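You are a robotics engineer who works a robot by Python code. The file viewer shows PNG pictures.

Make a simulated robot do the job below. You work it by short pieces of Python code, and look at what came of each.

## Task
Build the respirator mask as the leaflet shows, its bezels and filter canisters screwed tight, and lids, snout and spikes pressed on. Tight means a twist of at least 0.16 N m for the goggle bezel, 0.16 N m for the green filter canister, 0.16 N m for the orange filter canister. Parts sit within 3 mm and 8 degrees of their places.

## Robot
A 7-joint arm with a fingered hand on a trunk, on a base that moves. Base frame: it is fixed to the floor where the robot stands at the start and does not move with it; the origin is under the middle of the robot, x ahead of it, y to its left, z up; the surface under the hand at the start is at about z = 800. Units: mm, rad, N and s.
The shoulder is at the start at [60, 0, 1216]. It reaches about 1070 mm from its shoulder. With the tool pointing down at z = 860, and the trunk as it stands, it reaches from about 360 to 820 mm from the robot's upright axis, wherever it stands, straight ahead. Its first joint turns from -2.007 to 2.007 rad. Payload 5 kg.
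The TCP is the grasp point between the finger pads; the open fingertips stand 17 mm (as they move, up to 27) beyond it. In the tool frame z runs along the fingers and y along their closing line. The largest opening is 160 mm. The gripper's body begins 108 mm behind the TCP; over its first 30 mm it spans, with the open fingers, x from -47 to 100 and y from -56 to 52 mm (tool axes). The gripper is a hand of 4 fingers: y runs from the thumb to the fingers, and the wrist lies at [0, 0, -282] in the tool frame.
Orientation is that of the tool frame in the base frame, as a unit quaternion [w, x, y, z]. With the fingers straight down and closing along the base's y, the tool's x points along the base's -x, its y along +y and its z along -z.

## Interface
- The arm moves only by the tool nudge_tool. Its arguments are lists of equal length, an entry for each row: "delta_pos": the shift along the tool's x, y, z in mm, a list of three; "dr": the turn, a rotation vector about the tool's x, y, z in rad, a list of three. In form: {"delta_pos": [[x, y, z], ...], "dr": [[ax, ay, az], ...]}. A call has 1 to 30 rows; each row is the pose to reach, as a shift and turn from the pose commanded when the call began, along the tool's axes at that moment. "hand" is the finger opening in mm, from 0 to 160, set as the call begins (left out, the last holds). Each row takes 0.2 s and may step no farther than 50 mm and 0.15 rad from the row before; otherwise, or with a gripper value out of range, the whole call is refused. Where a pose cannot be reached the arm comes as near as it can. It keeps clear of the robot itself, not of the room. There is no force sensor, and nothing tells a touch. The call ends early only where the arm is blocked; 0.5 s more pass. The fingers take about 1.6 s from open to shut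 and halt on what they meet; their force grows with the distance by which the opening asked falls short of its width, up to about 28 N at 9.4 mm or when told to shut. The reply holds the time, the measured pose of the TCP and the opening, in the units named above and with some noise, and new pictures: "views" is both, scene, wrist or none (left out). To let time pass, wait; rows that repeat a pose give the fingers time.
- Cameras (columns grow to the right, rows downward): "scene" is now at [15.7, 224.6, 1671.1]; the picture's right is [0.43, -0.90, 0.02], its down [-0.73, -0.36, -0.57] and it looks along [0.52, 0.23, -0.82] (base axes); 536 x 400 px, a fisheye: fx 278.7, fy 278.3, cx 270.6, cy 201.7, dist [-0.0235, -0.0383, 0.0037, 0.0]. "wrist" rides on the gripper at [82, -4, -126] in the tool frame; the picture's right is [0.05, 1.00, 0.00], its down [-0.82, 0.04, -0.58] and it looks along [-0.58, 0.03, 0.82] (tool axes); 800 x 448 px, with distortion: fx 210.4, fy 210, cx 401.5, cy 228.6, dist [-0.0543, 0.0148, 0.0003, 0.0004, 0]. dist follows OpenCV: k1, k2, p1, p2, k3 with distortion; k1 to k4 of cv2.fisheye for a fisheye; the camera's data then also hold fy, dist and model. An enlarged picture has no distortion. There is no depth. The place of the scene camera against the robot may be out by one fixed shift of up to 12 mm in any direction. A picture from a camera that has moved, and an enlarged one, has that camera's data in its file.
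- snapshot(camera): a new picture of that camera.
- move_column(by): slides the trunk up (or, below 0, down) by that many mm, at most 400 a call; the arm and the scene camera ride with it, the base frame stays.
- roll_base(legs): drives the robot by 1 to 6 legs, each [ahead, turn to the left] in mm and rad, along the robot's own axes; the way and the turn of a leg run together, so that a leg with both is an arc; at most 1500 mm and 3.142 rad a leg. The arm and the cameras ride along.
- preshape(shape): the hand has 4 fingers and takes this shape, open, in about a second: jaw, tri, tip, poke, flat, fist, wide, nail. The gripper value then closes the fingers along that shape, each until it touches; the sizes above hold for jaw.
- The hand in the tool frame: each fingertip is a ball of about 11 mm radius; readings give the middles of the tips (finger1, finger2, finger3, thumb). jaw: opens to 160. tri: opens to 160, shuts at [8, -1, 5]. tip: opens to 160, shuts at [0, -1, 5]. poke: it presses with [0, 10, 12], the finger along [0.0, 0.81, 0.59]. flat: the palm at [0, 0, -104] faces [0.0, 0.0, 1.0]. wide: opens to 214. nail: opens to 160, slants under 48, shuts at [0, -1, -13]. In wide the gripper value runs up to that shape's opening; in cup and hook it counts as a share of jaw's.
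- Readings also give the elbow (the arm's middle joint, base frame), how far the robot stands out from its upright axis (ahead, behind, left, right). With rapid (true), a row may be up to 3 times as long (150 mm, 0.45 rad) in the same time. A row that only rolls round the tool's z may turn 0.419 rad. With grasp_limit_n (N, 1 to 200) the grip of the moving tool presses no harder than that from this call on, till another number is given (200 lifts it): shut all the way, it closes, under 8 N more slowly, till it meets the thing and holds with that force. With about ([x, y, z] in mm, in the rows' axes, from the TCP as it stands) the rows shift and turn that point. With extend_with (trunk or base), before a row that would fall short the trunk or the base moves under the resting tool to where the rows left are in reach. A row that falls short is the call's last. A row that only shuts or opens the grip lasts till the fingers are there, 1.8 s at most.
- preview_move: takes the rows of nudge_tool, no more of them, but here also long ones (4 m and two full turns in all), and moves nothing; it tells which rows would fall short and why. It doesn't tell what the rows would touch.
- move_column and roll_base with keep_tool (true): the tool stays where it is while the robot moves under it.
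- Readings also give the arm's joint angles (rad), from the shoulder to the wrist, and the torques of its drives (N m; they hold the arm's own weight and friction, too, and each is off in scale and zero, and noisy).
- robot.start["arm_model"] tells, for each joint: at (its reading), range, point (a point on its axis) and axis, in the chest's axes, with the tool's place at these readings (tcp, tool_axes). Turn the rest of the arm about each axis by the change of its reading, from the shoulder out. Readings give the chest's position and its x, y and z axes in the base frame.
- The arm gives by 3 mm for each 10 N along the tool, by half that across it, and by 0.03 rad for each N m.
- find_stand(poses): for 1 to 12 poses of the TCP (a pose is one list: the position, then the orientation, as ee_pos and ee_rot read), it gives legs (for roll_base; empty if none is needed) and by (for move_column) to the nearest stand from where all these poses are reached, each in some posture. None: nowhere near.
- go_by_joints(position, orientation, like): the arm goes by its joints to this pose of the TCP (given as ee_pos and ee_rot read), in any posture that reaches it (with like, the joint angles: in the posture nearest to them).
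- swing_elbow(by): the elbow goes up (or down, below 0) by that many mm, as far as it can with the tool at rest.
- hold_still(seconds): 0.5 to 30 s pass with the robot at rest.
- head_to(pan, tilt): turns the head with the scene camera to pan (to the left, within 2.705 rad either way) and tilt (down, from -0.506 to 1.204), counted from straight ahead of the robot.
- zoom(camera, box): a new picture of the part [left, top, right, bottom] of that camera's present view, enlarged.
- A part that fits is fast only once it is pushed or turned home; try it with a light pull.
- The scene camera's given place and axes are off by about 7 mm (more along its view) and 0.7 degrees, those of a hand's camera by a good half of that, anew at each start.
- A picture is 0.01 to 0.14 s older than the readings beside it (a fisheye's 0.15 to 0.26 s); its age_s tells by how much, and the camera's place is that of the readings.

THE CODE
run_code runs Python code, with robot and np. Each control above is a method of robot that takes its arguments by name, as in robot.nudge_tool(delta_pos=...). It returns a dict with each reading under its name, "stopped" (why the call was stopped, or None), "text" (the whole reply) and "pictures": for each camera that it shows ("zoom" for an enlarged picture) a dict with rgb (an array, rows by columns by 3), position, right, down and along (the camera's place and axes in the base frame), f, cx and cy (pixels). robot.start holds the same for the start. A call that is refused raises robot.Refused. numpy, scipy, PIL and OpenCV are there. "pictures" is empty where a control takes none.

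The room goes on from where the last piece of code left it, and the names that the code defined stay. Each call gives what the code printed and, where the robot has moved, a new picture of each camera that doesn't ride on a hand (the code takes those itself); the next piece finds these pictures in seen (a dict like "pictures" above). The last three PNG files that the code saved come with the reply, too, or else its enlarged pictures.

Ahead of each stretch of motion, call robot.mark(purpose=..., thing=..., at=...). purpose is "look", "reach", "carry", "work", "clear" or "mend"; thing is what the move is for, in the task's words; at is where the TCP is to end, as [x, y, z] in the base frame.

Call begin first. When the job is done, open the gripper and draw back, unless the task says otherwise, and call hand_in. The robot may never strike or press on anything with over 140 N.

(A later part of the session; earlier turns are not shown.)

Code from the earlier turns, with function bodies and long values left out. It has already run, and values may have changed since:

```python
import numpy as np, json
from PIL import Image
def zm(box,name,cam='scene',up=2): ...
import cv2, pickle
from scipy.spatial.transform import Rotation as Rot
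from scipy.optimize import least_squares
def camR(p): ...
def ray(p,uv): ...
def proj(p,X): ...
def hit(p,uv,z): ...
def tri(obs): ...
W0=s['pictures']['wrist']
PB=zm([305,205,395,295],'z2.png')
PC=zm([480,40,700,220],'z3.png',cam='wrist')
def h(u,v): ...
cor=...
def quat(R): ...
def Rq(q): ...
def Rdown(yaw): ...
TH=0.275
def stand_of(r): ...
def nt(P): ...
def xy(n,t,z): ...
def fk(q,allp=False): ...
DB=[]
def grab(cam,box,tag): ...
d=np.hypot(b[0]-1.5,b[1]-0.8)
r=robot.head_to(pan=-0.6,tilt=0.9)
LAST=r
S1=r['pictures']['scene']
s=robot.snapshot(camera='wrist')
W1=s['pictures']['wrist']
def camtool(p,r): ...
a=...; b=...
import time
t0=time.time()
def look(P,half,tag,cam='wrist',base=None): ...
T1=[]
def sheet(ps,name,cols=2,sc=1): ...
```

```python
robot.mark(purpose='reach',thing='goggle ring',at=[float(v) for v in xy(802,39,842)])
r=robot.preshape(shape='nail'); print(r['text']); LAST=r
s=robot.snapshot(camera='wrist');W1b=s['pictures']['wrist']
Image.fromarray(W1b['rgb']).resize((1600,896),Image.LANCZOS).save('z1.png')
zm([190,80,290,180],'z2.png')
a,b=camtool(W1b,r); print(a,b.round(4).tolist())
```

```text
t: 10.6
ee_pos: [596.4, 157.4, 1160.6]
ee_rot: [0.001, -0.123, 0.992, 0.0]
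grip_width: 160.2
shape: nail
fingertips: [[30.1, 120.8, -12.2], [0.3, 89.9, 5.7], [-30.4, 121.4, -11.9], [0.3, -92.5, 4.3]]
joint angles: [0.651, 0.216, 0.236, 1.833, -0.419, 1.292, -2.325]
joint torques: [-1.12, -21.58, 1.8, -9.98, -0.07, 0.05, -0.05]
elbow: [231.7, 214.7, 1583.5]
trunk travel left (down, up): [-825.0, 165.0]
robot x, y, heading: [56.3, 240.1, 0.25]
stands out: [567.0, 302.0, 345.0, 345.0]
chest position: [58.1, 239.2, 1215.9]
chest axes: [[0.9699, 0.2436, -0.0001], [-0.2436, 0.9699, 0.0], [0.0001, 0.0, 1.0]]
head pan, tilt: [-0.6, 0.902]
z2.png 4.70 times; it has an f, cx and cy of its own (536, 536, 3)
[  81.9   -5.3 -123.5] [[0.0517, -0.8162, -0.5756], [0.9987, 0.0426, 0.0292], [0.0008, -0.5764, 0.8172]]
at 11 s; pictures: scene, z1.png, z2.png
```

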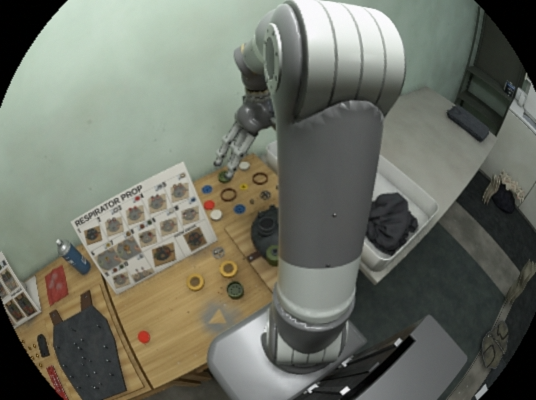

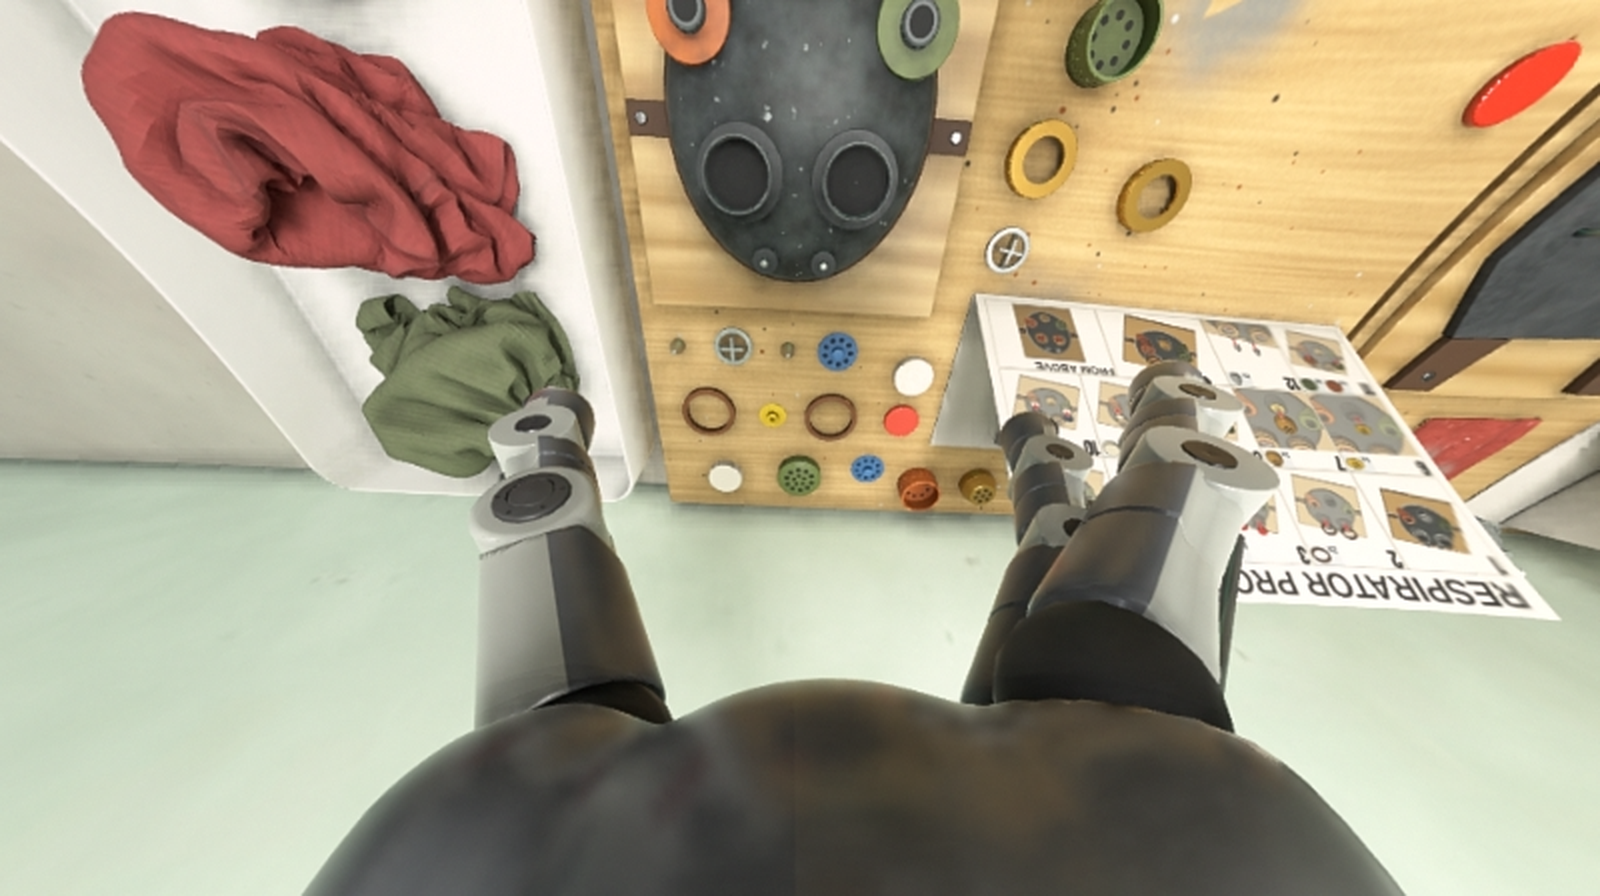

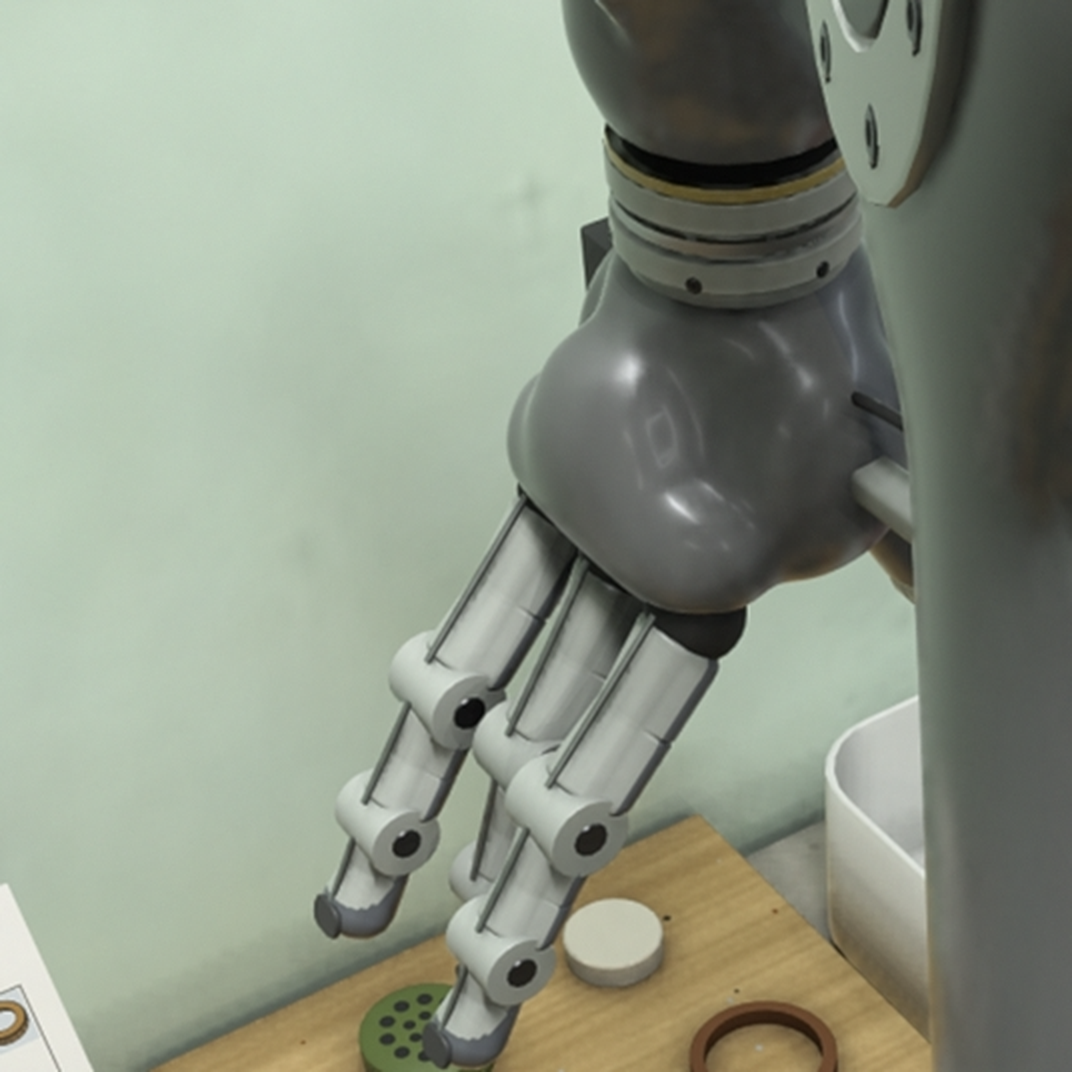

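```python
from scipy.spatial.transform import Slerp
def pose(r=None):
    r=r or LAST; return np.array(r['ee_pos'],float),Rq(r['ee_rot'])
def Ry(deg,tilt=0):
    """tool down, turned deg from the bench's axes; tilt (deg) swings the fingertips away from the camera side"""
    return Rdown(TH+np.radians(deg))@Rot.from_euler('y',-np.radians(tilt)).as_matrix()
def plan(wps,P0=None,R0=None,v=40,w=0.13,end=6,start=14,rnd=40):
    """wps: list of (P,R). Rounded polyline, eased; returns list of (P,R) rows"""
    if P0 is None: P0,R0=pose()
    Ps=[P0]+[np.array(a,float) for a,_ in wps]; Rs=[R0]
    for _,b in wps: Rs.append(Rs[-1] if b is None else b)
    L=[max(np.linalg.norm(Ps[i+1]-Ps[i]),Rot.from_matrix(Rs[i].T@Rs[i+1]).magnitude()*v/w,1e-6) for i in range(len(wps))]
    S=np.r_[0,np.cumsum(L)]; sl=Slerp(S,Rot.from_matrix(np.array(Rs))); Ps=np.array(Ps)
    def lin(s): return np.array([np.interp(s,S,Ps[:,k]) for k in range(3)])
    def pos(s):
        for i in range(1,len(S)-1):
            rr=min(rnd,L[i-1]/2,L[i]/2)
            if abs(s-S[i])<rr:
                u=(s-S[i]+rr)/(2*rr); return (1-u)**2*lin(S[i]-rr)+2*u*(1-u)*Ps[i]+u*u*lin(S[i]+rr)
        return lin(s)
    for N in range(1,200):
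        st=np.array([min(v,start*(i+1),end*1.8**(N-1-i)) for i in range(N)])
        if st.sum()>=S[-1]: break
    ss=np.cumsum(st)/st.sum()*S[-1]; ss[-1]=S[-1]
    return [(pos(x),sl(min(x,S[-1])).as_matrix()) for x in ss]
def rows(pl,P0,R0):
    return dict(delta_pos=[[float(x) for x in R0.T@(P-P0)] for P,_ in pl],dr=[[float(x) for x in Rot.from_matrix(R0.T@R).as_rotvec()] for _,R in pl])
def brief(r):
    P,R=pose(r); yaw=np.degrees(np.arctan2(-R[0,1],R[1,1])-TH); 
    print('t',r['t'],'ntz',nt(P),'yaw %.1f'%((yaw+180)%360-180),'zax',np.round(nt(R[:,2]*1000)),'grip',r['grip_width'],'tips',r['fingertips'],'\n   q',r['joint angles'],'tau',r['joint torques'],'trunk',r['trunk travel left (down, up)'],'stopped',r['stopped'])
LOG=[]
def run(pl,P0=None,R0=None,quiet=False,**kw):
    global LAST,CMD
    if P0 is None: P0,R0=pose()
    while pl:
        n=len(pl) if len(pl)<=30 else (len(pl)+1)//2 if len(pl)<=60 else 30
        part,pl=pl[:n],pl[n:]
        r=robot.nudge_tool(**rows(part,P0,R0),**kw); LAST=r; LOG.append(r); P0,R0=part[-1]; CMD=(P0,R0)
        if r['stopped']: print(r['text']); break
    if not quiet: brief(r)
    return r
def go(wps,hand=None,kw={},**k):
    kw=dict(kw)
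    if hand is not None: kw['hand']=float(hand)
    return run(plan(wps,**k),**kw)
def prev(wps,**k):
    P0,R0=pose(); pl=plan(wps,**k)
    if len(pl)>30: pl=[pl[int(i)] for i in np.linspace(0,len(pl)-1,30)]
    print(robot.preview_move(**rows(pl,P0,R0))['text'])
def mark(purpose,thing,P): robot.mark(purpose=purpose,thing=thing,at=[round(float(v),1) for v in P])
VIEWS={}
def snap(tag):
    p=dict(robot.snapshot(camera='wrist')['pictures']['wrist']); p['cam']='wrist';p['tag']=tag;p['ee']=pose();p['tips']=np.array(LAST['fingertips']); VIEWS[tag]=p
    a,b=camtool(p,LAST); print(tag,'cam in tool',a,(b[:,2]*1000).round(1)); return p
prev([(xy(720,15,1010),Ry(12)),(xy(802,39,900),Ry(28)),(xy(802,39,845),None)])
r=go([(xy(715,12,1010),Ry(12))],hand=78)
W2=snap('w2'); Image.fromarray(W2['rgb']).resize((1600,896),Image.LANCZOS).save('z1.png')
```

```text
every row is in reach
fingertips at the last pose, as now bent (base frame): [[655.0, 321.0, 856.0], [698.0, 319.0, 838.0], [699.0, 362.0, 856.0], [825.0, 186.0, 841.0]]
t 12.7 ntz [ 714.9   10.1 1008.4] yaw 11.8 zax [   -2.    -6. -1000.] grip 76.5 tips [[30.3, 124.0, -14.8], [-0.4, 46.8, 6.0], [-30.2, 124.1, -14.4], [-0.1, -52.8, 3.8]] 
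   q [0.524, 0.602, 0.262, 1.691, -0.471, 1.023, -2.257] tau [-0.9, -28.9, 3.53, -8.7, 0.02, 0.01, -0.07] trunk [-825.0, 165.0] stopped None
w2 cam in tool [  80.4   -3.7 -125.2] [-577.1   29.6  816.1]
at 13 s; pictures: scene, z1.png
```

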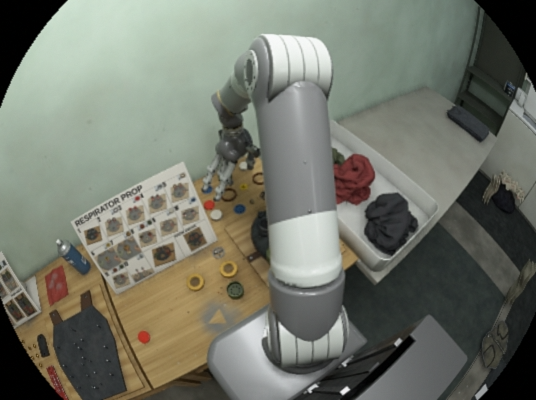

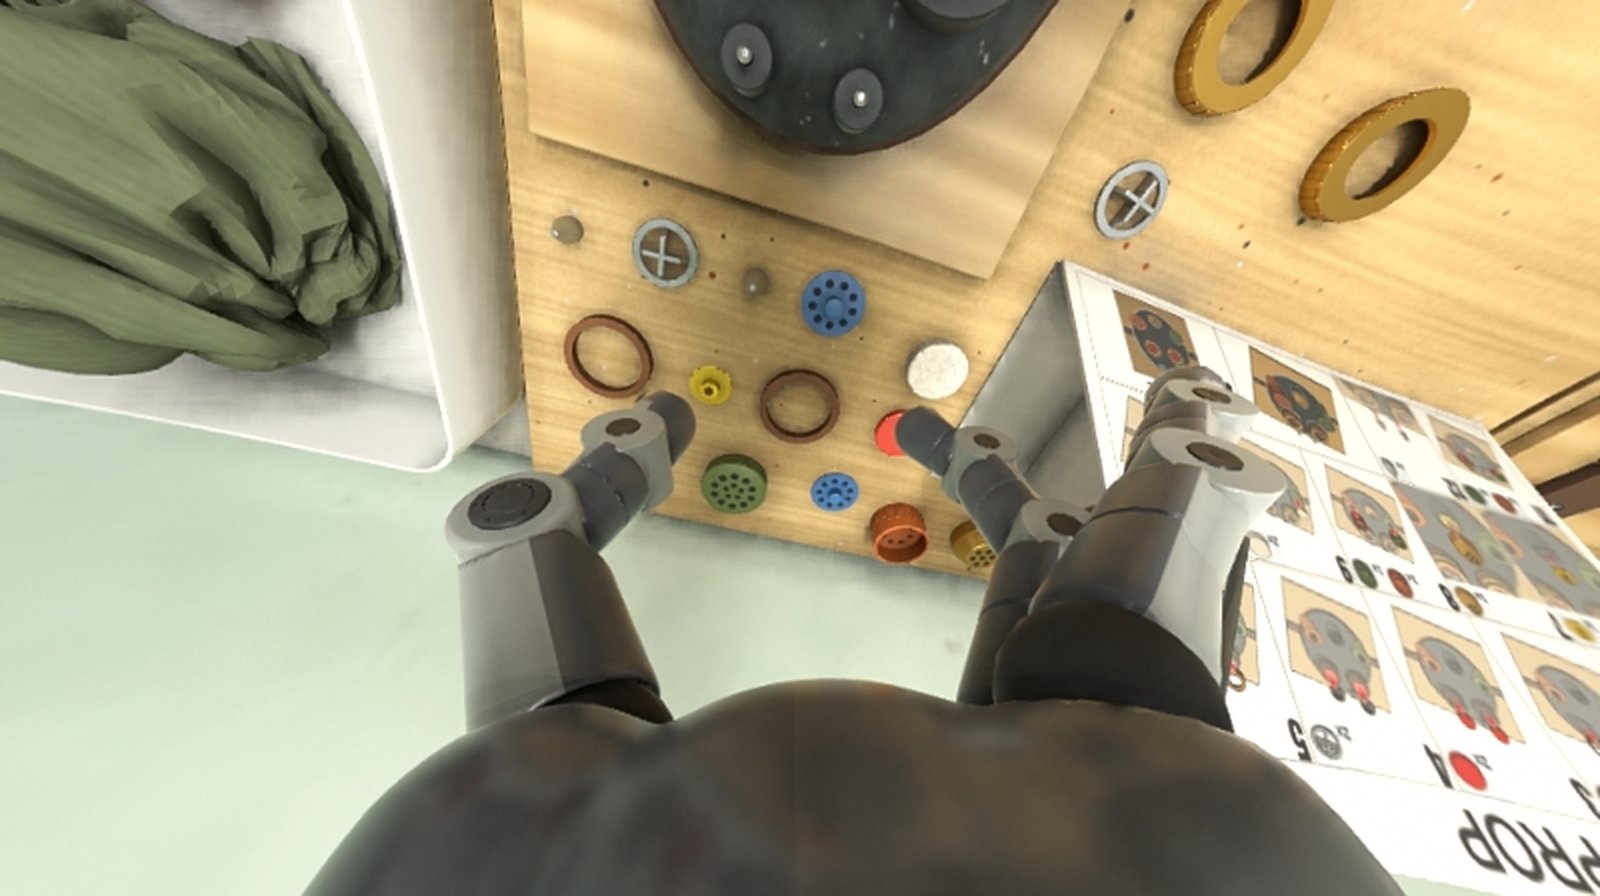

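```python
T2=[look(xy(n,t,830),90,'w2',base=W2) for n,t in [(730,-90),(730,40),(830,-70),(850,80),(600,240),(600,340)]]
T2.append(look(xy(615,-15,890),90,'w2',base=W2))
from scipy import ndimage as ndi
def ortho(p,z,n0,n1,t0,t1,res=0.25,cal=None):
    if cal is not None: p=cal(p)
    N,T=np.meshgrid(np.arange(n1,n0,-res),np.arange(t1,t0,-res),indexing='ij')
    X=np.stack([N*np.cos(TH)-T*np.sin(TH),N*np.sin(TH)+T*np.cos(TH),np.full_like(N,z)],-1)
    uv=proj(p,X.reshape(-1,3)).reshape(N.shape+(2,)).astype(np.float32)
    return cv2.remap(p['rgb'],uv[...,0],uv[...,1],cv2.INTER_CUBIC,borderValue=0)
def specks(p,z=828):
    """blobs on the wood; returns pixel centroids, size in mm, kind"""
    im=p['rgb'].astype(np.float32); H,W=im.shape[:2]
    c=hit(p,[[W/2,H/2],[W/2+1,H/2],[W/2,H/2+1]],z); mmpp=np.sqrt(np.linalg.norm(np.cross(c[1]-c[0],c[2]-c[0])))
    k=int(14/mmpp)//2*2+1
    bg=cv2.medianBlur(p['rgb'],k).astype(np.float32)
    sm=cv2.GaussianBlur(im,(0,0),0.8)
    d=np.linalg.norm(sm-bg,axis=2)
    wood=(bg[...,0]>bg[...,1]*1.08)&(bg[...,1]>bg[...,2]*1.3)&(bg[...,0]>120)&(bg[...,0]<bg[...,1]*1.4)&(bg[...,2]>60)
    lab,n=ndi.label(d>28); out=[]
    for i,sl in enumerate(ndi.find_objects(lab)):
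        m=lab[sl]==i+1; A=m.sum()*mmpp**2
        if A<0.8 or A>35: continue
        y0,y1,x0,x1=sl[0].start,sl[0].stop,sl[1].start,sl[1].stop; g=max(3,int(1.5/mmpp))
        if y0<g or x0<g or y1>H-g or x1>W-g: continue
        S=(slice(y0-g,y1+g),slice(x0-g,x1+g))
        if not wood[S].all() or (((lab[S]>0)&(lab[S]!=i+1)).any()): continue
        w=np.clip(d[S]-0.35*d[S].max(),0,None); yy,xx=np.mgrid[S]
        uv=np.array([(w*xx).sum(),(w*yy).sum()])/w.sum()
        P=hit(p,np.c_[xx[w>0],yy[w>0]],z)[:,:2]; 
        if len(P)<5: continue
        ev=np.linalg.eigvalsh(np.cov(P.T))
        if ev[1]>2.2*ev[0]: continue
        df=(sm-bg)[int(round(uv[1])),int(round(uv[0]))]
        kind=2 if df[2]>10 else (1 if df[0]>0.62*df[1] else 0)
        out.append((uv,2*np.sqrt(A/np.pi),kind))
    return out
import matplotlib; matplotlib.use('Agg'); import matplotlib.pyplot as plt
fig,ax=plt.subplots(figsize=(14,10)); mk={'s0':'+','w0':'x','w1':'o','w2':'s'}
for p in DB:
    p['sp']=specks(p)
    for uv,sz,kd in p['sp']:
        X=nt(hit(p,uv,828)); ax.plot(-X[1],X[0],mk[p['tag']],mfc='none',color='krb'[kd],ms=6)
ax.set_aspect('equal');ax.set_xlim(-650,200);ax.set_ylim(300,980);fig.tight_layout();fig.savefig('z1.png');plt.close()
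sheet(T2,'z2.png')
```

```text
Traceback (most recent call last):
  File "code17", line 38, in <module>
    import matplotlib; matplotlib.use('Agg'); import matplotlib.pyplot as plt
    ^^^^^^^^^^^^^^^^^
ModuleNotFoundError: No module named 'matplotlib'
at 13 s; pictures: 077_zoom.png, 078_zoom.png, 079_zoom.png
```

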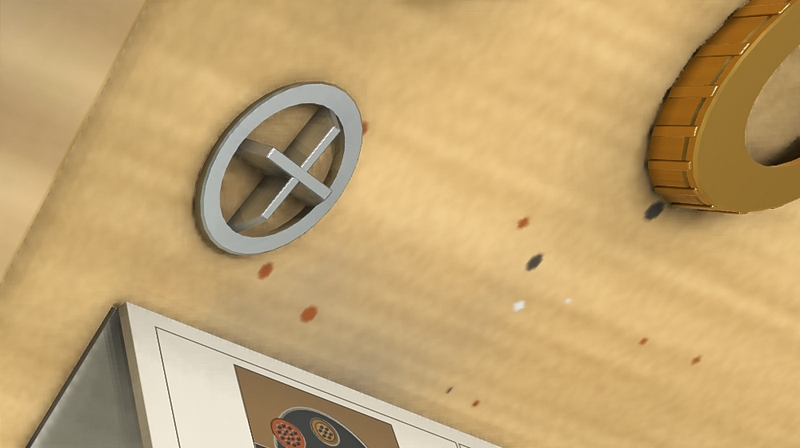

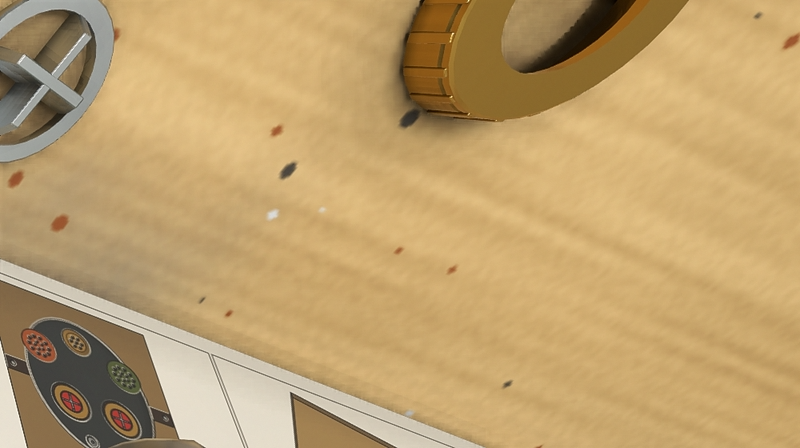

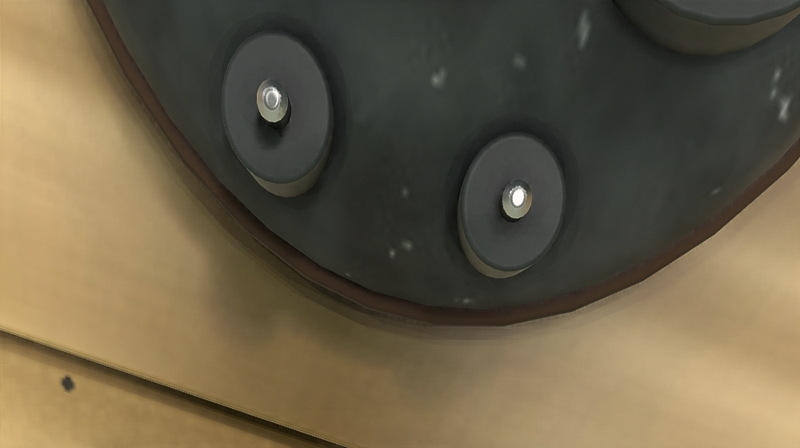

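```python
im=np.full((1300,1700,3),255,np.uint8); mk={'s0':cv2.MARKER_CROSS,'w0':cv2.MARKER_TILTED_CROSS,'w1':cv2.MARKER_DIAMOND,'w2':cv2.MARKER_SQUARE}
for p in DB:
    p['sp']=specks(p)
    for uv,sz,kd in p['sp']:
        X=nt(hit(p,uv,828)); cv2.drawMarker(im,(int((650-X[1])*2),int((970-X[0])*2)),[(0,0,0),(220,0,0),(0,0,255)][kd],mk[p['tag']],10,1)
Image.fromarray(im).save('z1.png'); sheet(T2[:4],'z2.png')
print([(p['tag'],len(p['sp'])) for p in DB])
```

```text
[('s0', 21), ('s0', 20), ('s0', 27), ('s0', 18), ('s0', 17), ('w0', 18), ('w0', 18), ('w0', 2), ('w1', 0), ('w1', 0), ('w1', 17), ('w1', 19), ('w1', 11), ('w1', 14), ('w1', 11), ('w1', 8), ('w1', 8), ('w1', 10), ('w1', 3), ('w2', 9), ('w2', 11), ('w2', 10), ('w2', 7), ('w2', 8), ('w2', 9), ('w2', 0)]
at 13 s; pictures: z1.png, z2.png
```

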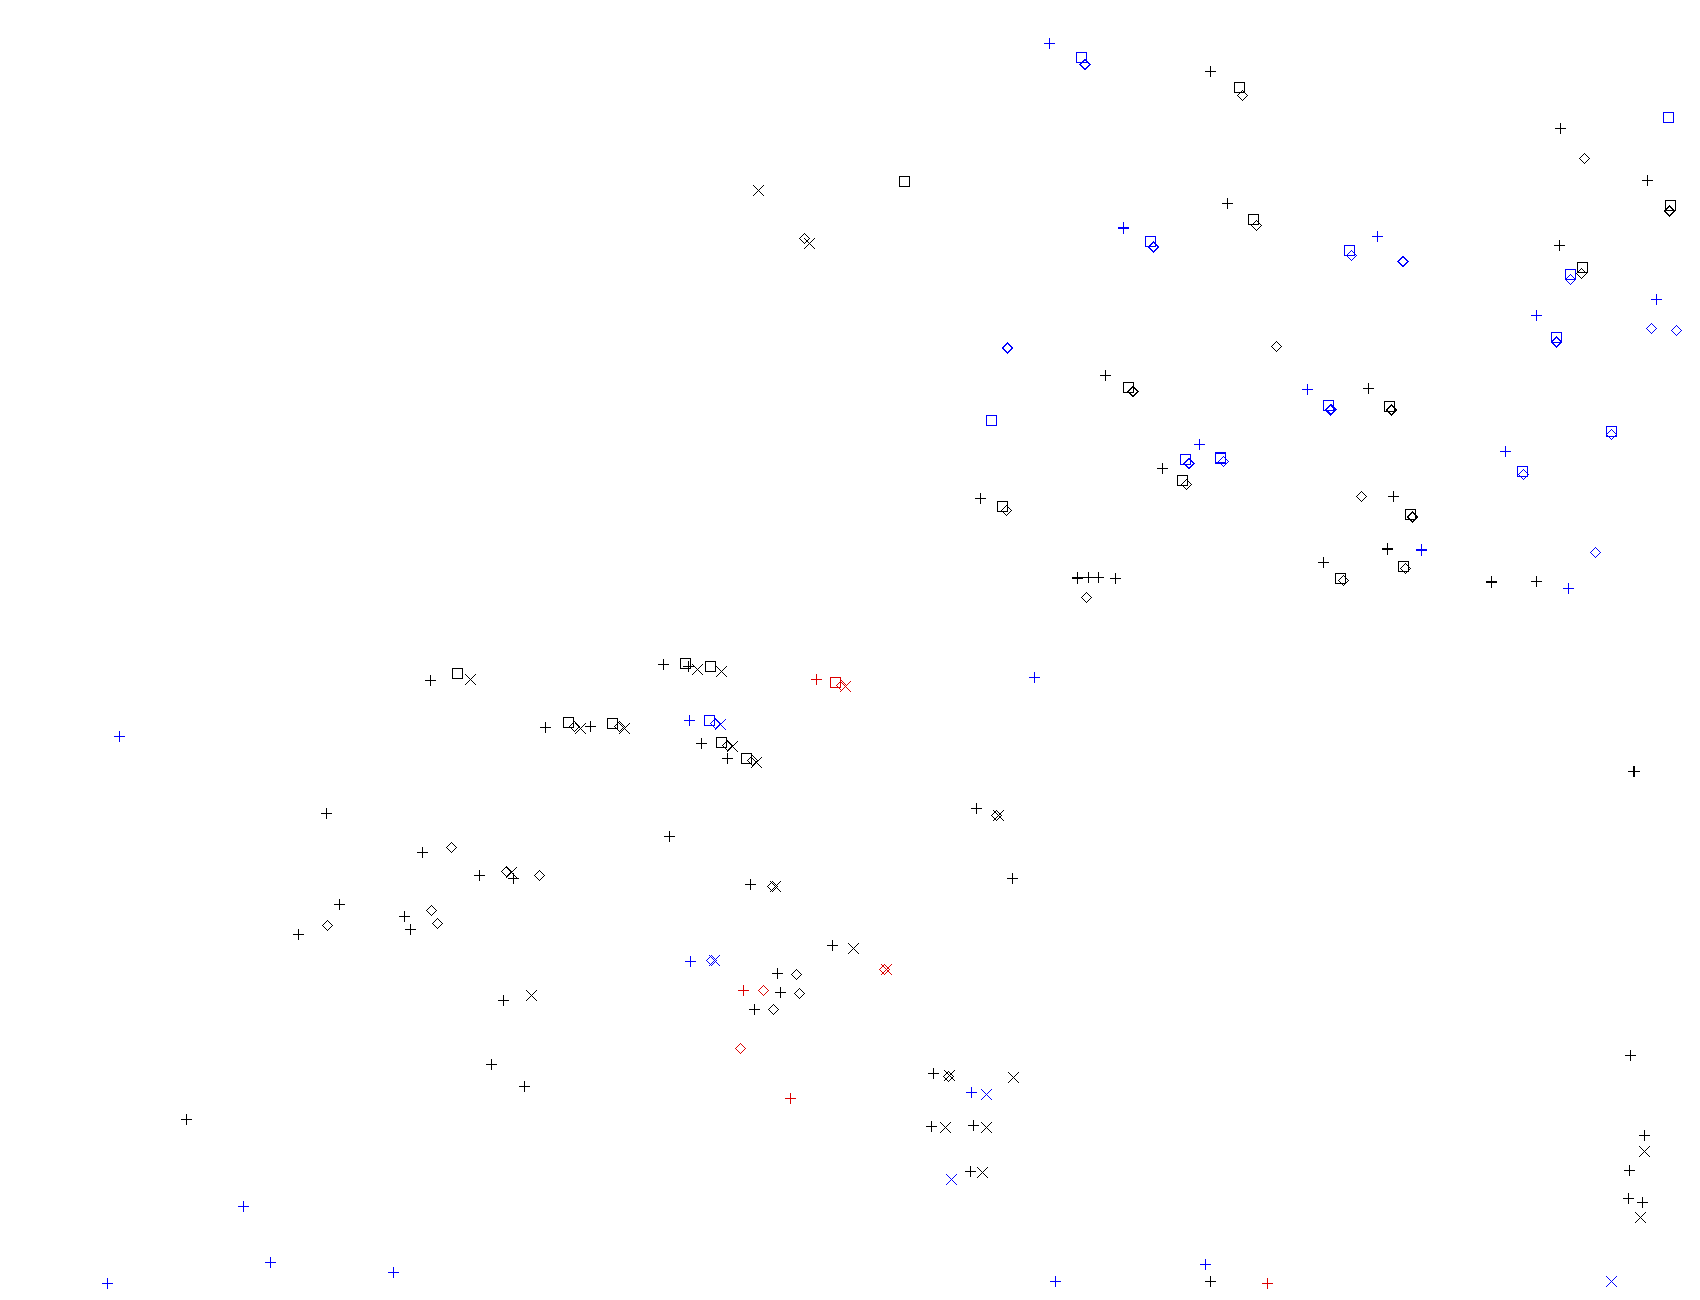

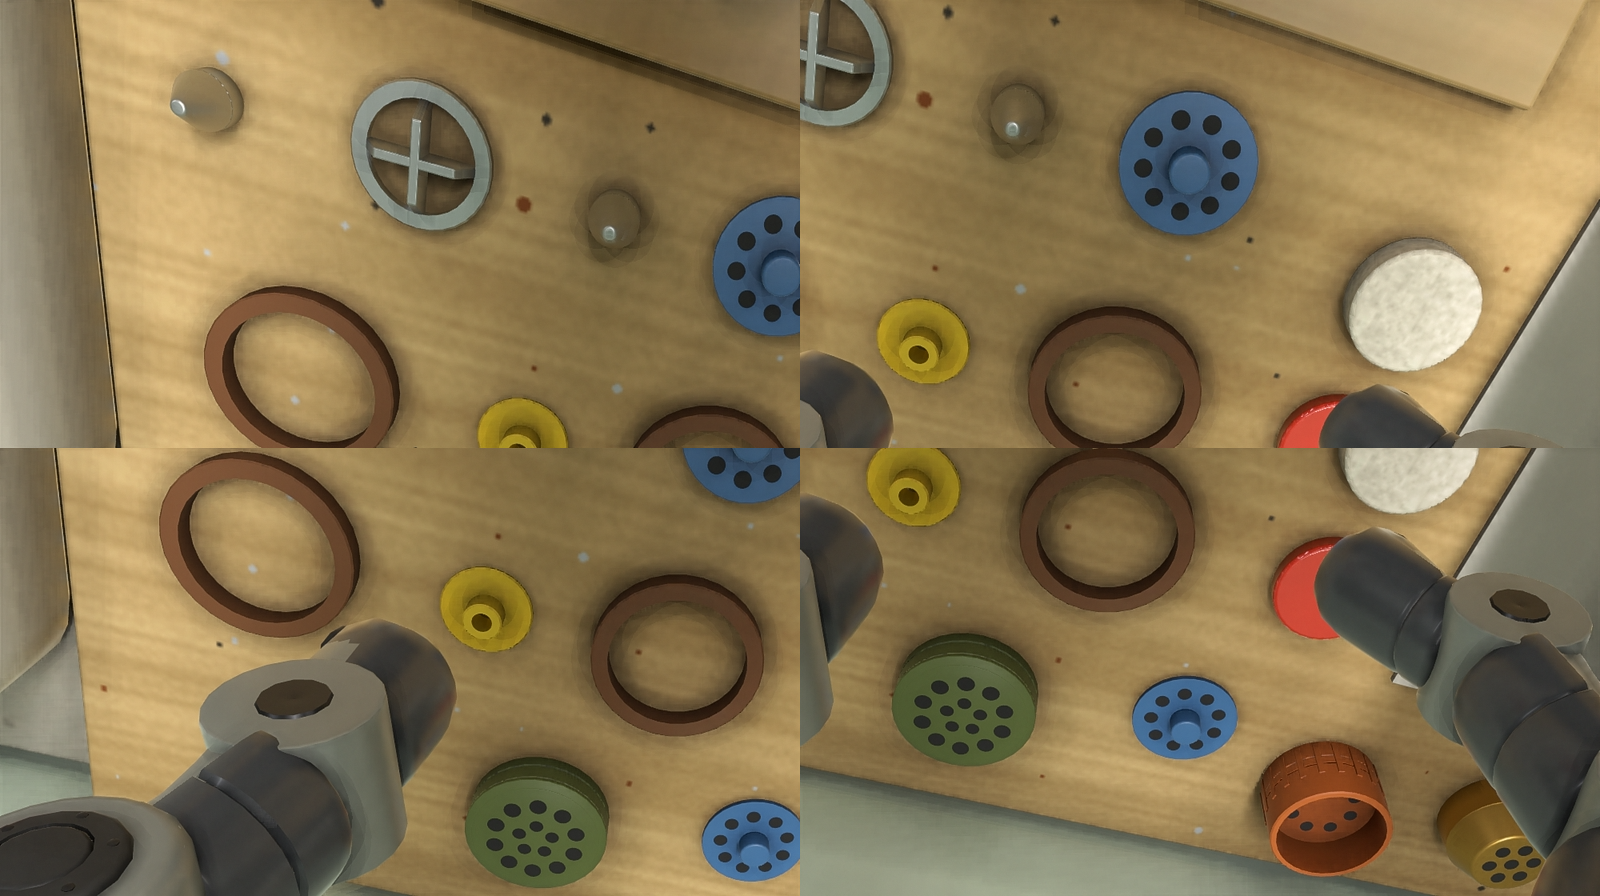

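```python
TC0=np.array([81.,-4.,-124.5]); RC0=camtool(W2,LAST)[1]; RC0=Rot.from_matrix(RC0).as_matrix()
for p in DB:
    if p['tag']=='w0': p['ee']=(np.array(robot.start['ee_pos']),Rq(robot.start['ee_rot']))
def orth(R): return Rot.from_matrix(R).as_matrix()
def view_obs(tag):
    """normalised image coords of specks (merged over tiles)"""
    o=[]
    for p in DB:
        if p['tag']!=tag: continue
        if 'sp' not in p: p['sp']=specks(p)
        for uv,sz,kd in p['sp']: o.append(np.r_[(uv-[p['cx'],p['cy']])/p['f'],p['f'],hit(p,uv,828)[0][:2]])
    if not o: return np.zeros((0,5))
    o=np.array(o);used=np.zeros(len(o),bool);out=[]
    for i in range(len(o)):
        if used[i]: continue
        m=np.linalg.norm(o[:,3:]-o[i,3:],axis=1)<0.8; used|=m; out.append(o[m].mean(0))
    return np.array(out)
def first(tag): return next(p for p in DB if p['tag']==tag)
MAP=[];OBS={}
def associate(tag,rad=6,add=True):
    global MAP
    o=view_obs(tag); X=o[:,3:].copy()
    ids=-np.ones(len(o),int)
    if len(MAP) and len(o):
        M=np.array(MAP); D=np.linalg.norm(X[:,None]-M[None],axis=2); best=None
        for i,j in zip(*np.where(D<rad)):
            Y=X+(M[j]-X[i]); 
            for it,th in enumerate((3,2.5,1.5,1.0)):
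                DD=np.linalg.norm(Y[:,None]-M[None],axis=2); nn=DD.argmin(1); ok=DD.min(1)<th
                if ok.sum()>=12: 
                    Hm,_=cv2.findHomography(X[ok],M[nn[ok]],cv2.RANSAC,1.0)
                    if Hm is None: break
                    Y=cv2.perspectiveTransform(X[None],Hm)[0]
                elif ok.sum()>=3:
                    A,_=cv2.estimateAffinePartial2D(X[ok],M[nn[ok]],ransacReprojThreshold=1.0)
                    if A is None: break
                    Y=X@A[:,:2].T+A[:,2]
            DD=np.linalg.norm(Y[:,None]-M[None],axis=2); ok=DD.min(1)<1.0
            if best is None or ok.sum()>best[0]: best=(ok.sum(),Y,DD.argmin(1),ok)
        if best is not None: _,X,nn,ok=best; ids[ok]=nn[ok]
    nm=(ids>=0).sum()
    if add:
        for i in np.where(ids<0)[0]: MAP.append(X[i]); ids[i]=len(MAP)-1
    OBS[tag]=(o[ids>=0,:3],ids[ids>=0]); print(tag,len(o),'matched',nm)
associate('w1');associate('w2');associate('w0');associate('s0',rad=20)
def base_pose(tag,mode):
    p=first(tag)
    if p['cam']=='scene' or mode=='cam': return np.array(p['position'],float),orth(camR(p))
    P,R=p['ee']; return P+R@TC0,R@RC0
def BA(mode,st=1.0,sr=0.0015,verbose=True,sv={}):
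    tags=list(OBS); cnt=np.bincount(np.concatenate([OBS[t][1] for t in tags]),minlength=len(MAP)); use=np.where(cnt>=2)[0]; ix=-np.ones(len(MAP),int); ix[use]=np.arange(len(use))
    B={t:base_pose(t,mode) for t in tags}; isw={t:first(t)['cam']=='wrist' for t in tags}
    nv=len(tags)
    def cams(x):
        out={}
        for k,t in enumerate(tags):
            P,R=B[t]; d=x[7+6*k:13+6*k]
            if isw[t]: P=P+R@x[1:4]; R=R@Rot.from_rotvec(x[4:7]/1000).as_matrix()
            out[t]=(P+d[:3],Rot.from_rotvec(d[3:]/1000).as_matrix()@R)
        return out
    def f(x,split=False):
        C=cams(x); M=np.c_[x[7+6*nv:].reshape(-1,2),np.full(len(use),x[0])]; res=[];pr=[x[1:4]/3.,x[4:7]/6.]
        for k,t in enumerate(tags):
            o,ids=OBS[t]; m=ix[ids]>=0; c=(M[ix[ids[m]]]-C[t][0])@C[t][1]
            res.append(((c[:,:2]/c[:,2:]-o[m,:2])*o[m,2:3]/0.35).ravel())
            d=x[7+6*k:13+6*k]; a,b=sv.get(t,(st,sr)) if isw[t] else (15,0.02)
            pr+= [d[:3]/a,d[3:]/1000/b]
        if split: return res
        res=np.concatenate(res); res=np.sign(res)*np.sqrt(2*4*(np.sqrt(1+res**2/4)-1))
        return np.concatenate([res]+pr)
    x0=np.r_[828,np.zeros(6+6*nv),np.array(MAP)[use].ravel()]
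    s_=least_squares(f,x0); x=s_.x; cov=np.linalg.inv(s_.jac.T@s_.jac); sd=np.sqrt(np.diag(cov))
    if verbose:
        print(mode,'cost %.1f'%(2*s_.cost),'z %.2f +- %.2f'%(x[0],sd[0]),'he',x[1:7],sd[1:7])
        for k,(t,rs) in enumerate(zip(tags,f(x,True))): print('  ',t,len(rs)//2,'rms px %.2f'%(0.35*np.sqrt((rs**2).mean()) if len(rs) else 0),nt(x[7+6*k:10+6*k]),nt(x[10+6*k:13+6*k]))
    return dict(z=x[0],he=x[1:7],C=cams(x),M=x[7+6*nv:].reshape(-1,2),use=use,mode=mode)
b1=BA('cam');b2=BA('ee')
```

```text
w1 53 matched 0
w2 33 matched 27
w0 28 matched 16
s0 82 matched 51
cam cost 18.4 z 831.91 +- 3.36 he [ 0.3 -0.9 -1.4 -5.3  5.2  0.1] [2.6 2.7 2.9 1.1 2.2 2.9]
   w1 46 rms px 0.06 [-0.3  0.4  0.6] [-0.6 -0.7 -0.7]
   w2 30 rms px 0.04 [ 0.1 -0.5 -0.6] [-0.   0.7  1.5]
   w0 24 rms px 0.05 [0.1 0.2 0.1] [ 0.6 -0.5 -0.7]
   s0 51 rms px 0.10 [  3.2  -3.7 -14.2] [  3.8  -4.5 -17.9]
ee cost 19.7 z 830.27 +- 3.36 he [-1.8 -0.3 -0.9 -4.1  3.5 -0.6] [2.6 2.7 2.9 1.1 2.1 2.9]
   w1 46 rms px 0.06 [-1.  -0.2  0.1] [-1.8  0.   0.2]
   w2 30 rms px 0.04 [ 1.   0.  -0.1] [ 1.9  0.1 -0.7]
   w0 24 rms px 0.05 [ 0.1  0.2 -0. ] [ 0.1 -0.   0.7]
   s0 51 rms px 0.10 [  2.6  -2.7 -12.2] [  3.7  -4.7 -20.6]
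at 13 s; pictures: none, as the robot has not moved
```

```python
CAL=b1
def cp(p,cal=None):
    """picture with the adjusted camera pose"""
    cal=cal or CAL; q=dict(p)
    if p['tag'] in cal['C']: P,R=cal['C'][p['tag']]
    else:
        if cal['mode']=='cam' or p['cam']=='scene': P,R=np.array(p['position'],float),orth(camR(p))
        else: P,R=p['ee'][0]+p['ee'][1]@TC0,p['ee'][1]@RC0
        if p['cam']=='wrist': P=P+R@cal['he'][:3]; R=R@Rot.from_rotvec(cal['he'][3:]/1000).as_matrix()
    q['position']=P;q['right'],q['down'],q['along']=R.T; return q
def circ(c,r,a,ax=None):
    """points of a circle; c in base frame; angle 0 along n, 90 deg along t; ax = tilt (slope along n,t)"""
    d=np.c_[np.cos(a+TH),np.sin(a+TH),np.zeros(len(a))]
    if ax is not None: d=Rot.from_rotvec(xy(-ax[1],ax[0],0)).apply(d)
    return np.array(c)+r*d
def edges(p,c,r,a,win,pol=0,ax=None,sig=0.8,thr=3):
    if 'f32' not in p: p['f32']=cv2.GaussianBlur(p['rgb'].astype(np.float32),(0,0),sig)
    u=proj(p,circ(c,r,a,ax)); tg=proj(p,circ(c,r,a+1e-3,ax))-u; nrm=np.c_[tg[:,1],-tg[:,0]]; nrm/=np.linalg.norm(nrm,axis=1)[:,None]
    uo=proj(p,circ(c,r+1,a,ax))-u; nrm*=np.sign((nrm*uo).sum(1))[:,None]
    s=np.arange(-win-1,win+1.01,0.25); S=(u[:,None]+nrm[:,None]*s[None,:,None]).astype(np.float32)
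    H,W=p['rgb'].shape[:2]; ins=((S[...,0]>1)&(S[...,0]<W-2)&(S[...,1]>1)&(S[...,1]<H-2)).all(1)
    v=np.stack([ndi.map_coordinates(p['f32'][...,k],[S[...,1],S[...,0]],order=1,mode='nearest') for k in range(3)],-1)
    g=(v[:,8:]-v[:,:-8])/2; s=s[4:-4]
    G=np.linalg.norm(g,axis=2)/1.73 if (np.isscalar(pol) and pol==0) else (g@np.array(pol,float)/np.linalg.norm(pol)/1.73 if not np.isscalar(pol) else pol*g.mean(2))
    k=G.argmax(1); ok=ins&(k>0)&(k<len(s)-1)&(G.max(1)>thr)
    off=np.zeros(len(a))
    for i in np.where(ok)[0]:
        lo,hi=max(k[i]-5,0),min(k[i]+6,len(s)); w=np.clip(G[i,lo:hi]-0.6*G[i,k[i]],0,None); off[i]=(w*s[lo:hi]).sum()/w.sum()
    return (u+nrm*off[:,None])[ok],nrm[ok],a[ok]
def fitc(pics,c,circles,free='xyzr',wins=(6,4,2.5,2),ax=None,show=None,verbose=True,N=90):
    """c: (n,t,z). circles: dicts r, dz, pol, arc ('all','near','far' or (from,to) deg), fr (radius free), fz (dz free). free: x y z r a(tilt)"""
    c=np.array(c,float); circles=[dict(k) for k in circles]; ax=np.zeros(2) if ax is None else np.array(ax,float)
    def unpack(x):
        c2=c.copy();cs=[dict(k) for k in circles];a2=ax.copy();i=0
        for j,ch in enumerate('xyz'):
            if ch in free: c2[j]+=x[i];i+=1
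        if 'a' in free: a2=a2+x[i:i+2]/50;i+=2
        for k in cs:
            if k.get('fr','r' in free): k['r']+=x[i];i+=1
            if k.get('fz'): k['dz']+=x[i];i+=1
        return c2,cs,a2,i
    def cen(c2,k,a2): return xy(*c2)+k.get('dz',0)*Rot.from_rotvec(xy(-a2[1],a2[0],0)).apply([0,0,1.])
    nx=unpack(np.zeros(99))[3]
    for win in wins:
        E=[]
        for ip,p in enumerate(pics):
            for ik,k in enumerate(circles):
                if 'only' in k and ip not in k['only']: continue
                a=np.linspace(0,2*np.pi,N,endpoint=False); arc=k.get('arc','all')
                v=nt(p['position'])-c; a0=np.arctan2(v[1],v[0]); da=np.abs((a-a0+np.pi)%(2*np.pi)-np.pi)
                if arc=='near': a=a[da<np.radians(k.get('w',80))]
                elif arc=='far': a=a[da>np.pi-np.radians(k.get('w',80))]
                elif arc!='all':
                    m=np.zeros(len(a),bool)
                    for lo,hi in (arc if isinstance(arc,list) else [arc]): m|=((np.degrees(a)-lo)%360)<=(hi-lo)
                    a=a[m]
                e=edges(p,cen(c,k,ax),k['r'],a,win,k.get('pol',0),ax,thr=k.get('thr',3))
                if len(e[0]): E.append((ip,ik)+e)
        def f(x):
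            c2,cs,a2,_=unpack(x)
            return np.concatenate([((proj(pics[ip],circ(cen(c2,cs[ik],a2),cs[ik]['r'],a,a2))-u)*n).sum(1) for ip,ik,u,n,a in E])
        s_=least_squares(f,np.zeros(nx),loss='cauchy',f_scale=max(0.4,win/5),diff_step=None); c,circles,ax,_=unpack(s_.x)
    res=f(np.zeros(nx))
    if verbose: print('centre',np.round(c,2).tolist(),'r,dz',[(round(float(k['r']),2),round(float(k.get('dz',0)),2)) for k in circles],('tilt deg %s'%np.degrees(ax) if 'a' in free else ''),'n',len(res),'inl %.2f'%(np.abs(res)<0.8).mean(),'mad %.2f'%np.median(np.abs(res)))
    if show is not None:
        for ip,p in enumerate(pics):
            U=np.concatenate([proj(p,circ(cen(c,k,ax),k['r'],np.linspace(0,6.283,60),ax)) for k in circles]); lo=U.min(0)-12;hi=U.max(0)+12; sc=min(6,520/(hi-lo).max())
            im=cv2.warpAffine(p['rgb'],np.array([[sc,0,-lo[0]*sc],[0,sc,-lo[1]*sc]]),(520,520),flags=cv2.INTER_CUBIC)
            for u in U: cv2.circle(im,tuple(int(round(v)) for v in (u-lo)*sc),1,(0,255,255),-1)
            for e in E:
                if e[0]==ip:
                    for u in e[2]: cv2.circle(im,tuple(int(round(v)) for v in (u-lo)*sc),1,(255,0,255),-1)
            show.append(im)
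    return c,circles,ax
def best(tags,c,rad=30):
    out=[]
    for t in tags:
        b=None
        for p in DB:
            if p['tag']!=t: continue
            q=cp(p);u=proj(q,circ(xy(*c),rad,np.linspace(0,6.28,16)));H,W=p['rgb'].shape[:2]
            fr=((u[:,0]>3)&(u[:,0]<W-3)&(u[:,1]>3)&(u[:,1]<H-3)).mean(); sc=fr+p['f']*1e-5
            if fr>0.45 and (b is None or sc>b[0]): b=(sc,q)
        if b: out.append(b[1])
    return out
print(nt(hit(cp(T2[1]),(314,388),838)), nt(hit(cp(T2[2]),(259,96),838)))
sh=[]
RING=[dict(r=31.5,dz=0,arc='far',pol=1),dict(r=25.5,dz=0,arc='near',pol=-1),dict(r=31.5,dz=-7,arc='near',pol=1,fz=True,w=60),dict(r=25.5,dz=-7,arc='far',pol=-1,fz=True,w=60)]
for c in (nt(hit(cp(T2[1]),(314,388),836)),nt(hit(cp(T2[2]),(259,96),836))):
    c[2]=839; fitc(best(['w1','w2','s0'],c),c,RING,show=sh,wins=(8,6,4,2.5,2))
sheet(sh,'z1.png',3)
```

```text
[791.6  28.3 838. ] [ 786.2 -120.3  838. ]
centre [793.59, 28.89, 840.1] r,dz [(32.01, 0.0), (25.34, 0.0), (31.93, -7.77), (25.78, -8.37)]  n 362 inl 0.99 mad 0.10
centre [788.51, -119.98, 840.44] r,dz [(31.92, 0.0), (25.45, 0.0), (31.87, -7.89), (25.72, -8.4)]  n 408 inl 0.99 mad 0.10
at 13 s; pictures: z1.png
```

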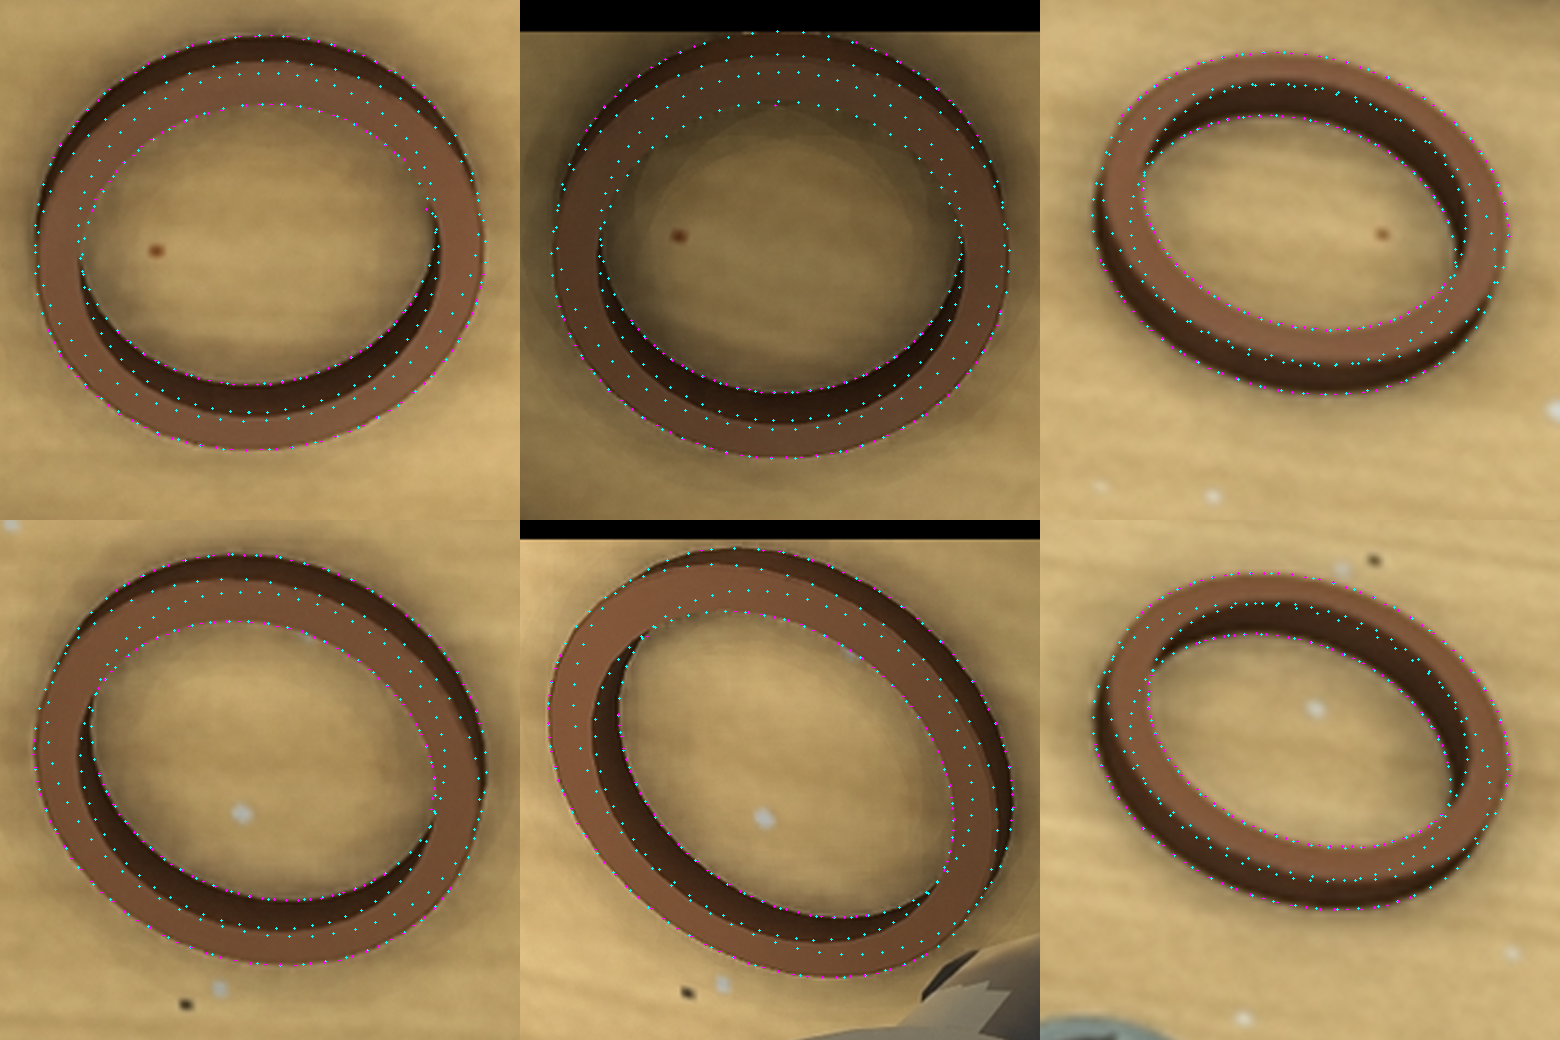

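```python
def retag(p,t): q=dict(p);q['tag']=t;q['cam']='scene' if t[0]=='s' else 'wrist';return q
PBc,PCc=cp(retag(PB,'s0')),cp(retag(PC,'w0'))
F={}
for k,(a,b) in cor.items():
    X,e=tri([(PBc,h(*a)),(PCc,h(*b))]); F[k]=nt(X); print(k,F[k],np.array(e))
sh=[]
GOG=[dict(r=24,dz=0,arc='far',pol=-1),dict(r=22,dz=0,arc='near',pol=1),dict(r=33,dz=-14,arc='near',fz=True,pol=-1)]
for k in ('gL','gR'):
    c=F[k]+[0,0,9]; pics=best(['w1','w0','s0'],c); fitc(pics,c,GOG,show=sh,wins=(6,4,2.5,2))
sheet(sh,'z1.png',3)
```

```text
rivL [509.9 117.1 848.2] [0.1 0.1]
rivR [ 502.5 -147.   848.1] [0.1 0.1]
gnip [453.2  61.7 915. ] [0.2 0.2]
onip [448.7 -88.1 915. ] [0. 0.]
pin [415.4 -12.2 923.9] [0.2 0.2]
gL [543.3  26.8 922. ] [0.1 0.1]
gR [540.4 -59.4 922.5] [0.1 0.1]
spL [606.    7.3 905.1] [0.2 0.2]
tab1 [ 362.5 -168.5  832.1] [0. 0.]
tab2 [ 395.1 -170.2  832.2] [0.1 0.1]
m1 [467.3 -11.9 910. ] [0.2 0.2]
m2 [466.4 -39.  908.1] [0. 0.]
m3 [505.  -37.7 910.5] [0.2 0.2]
m4 [412.1 -48.6 891.9] [0.3 0.3]
centre [543.04, 26.99, 934.27] r,dz [(23.8, 0.0), (23.06, 0.0), (32.25, -21.56)]  n 307 inl 0.93 mad 0.21
centre [540.72, -59.02, 934.09] r,dz [(24.46, 0.0), (23.08, 0.0), (32.31, -21.51)]  n 280 inl 0.94 mad 0.16
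at 13 s; pictures: z1.png
```

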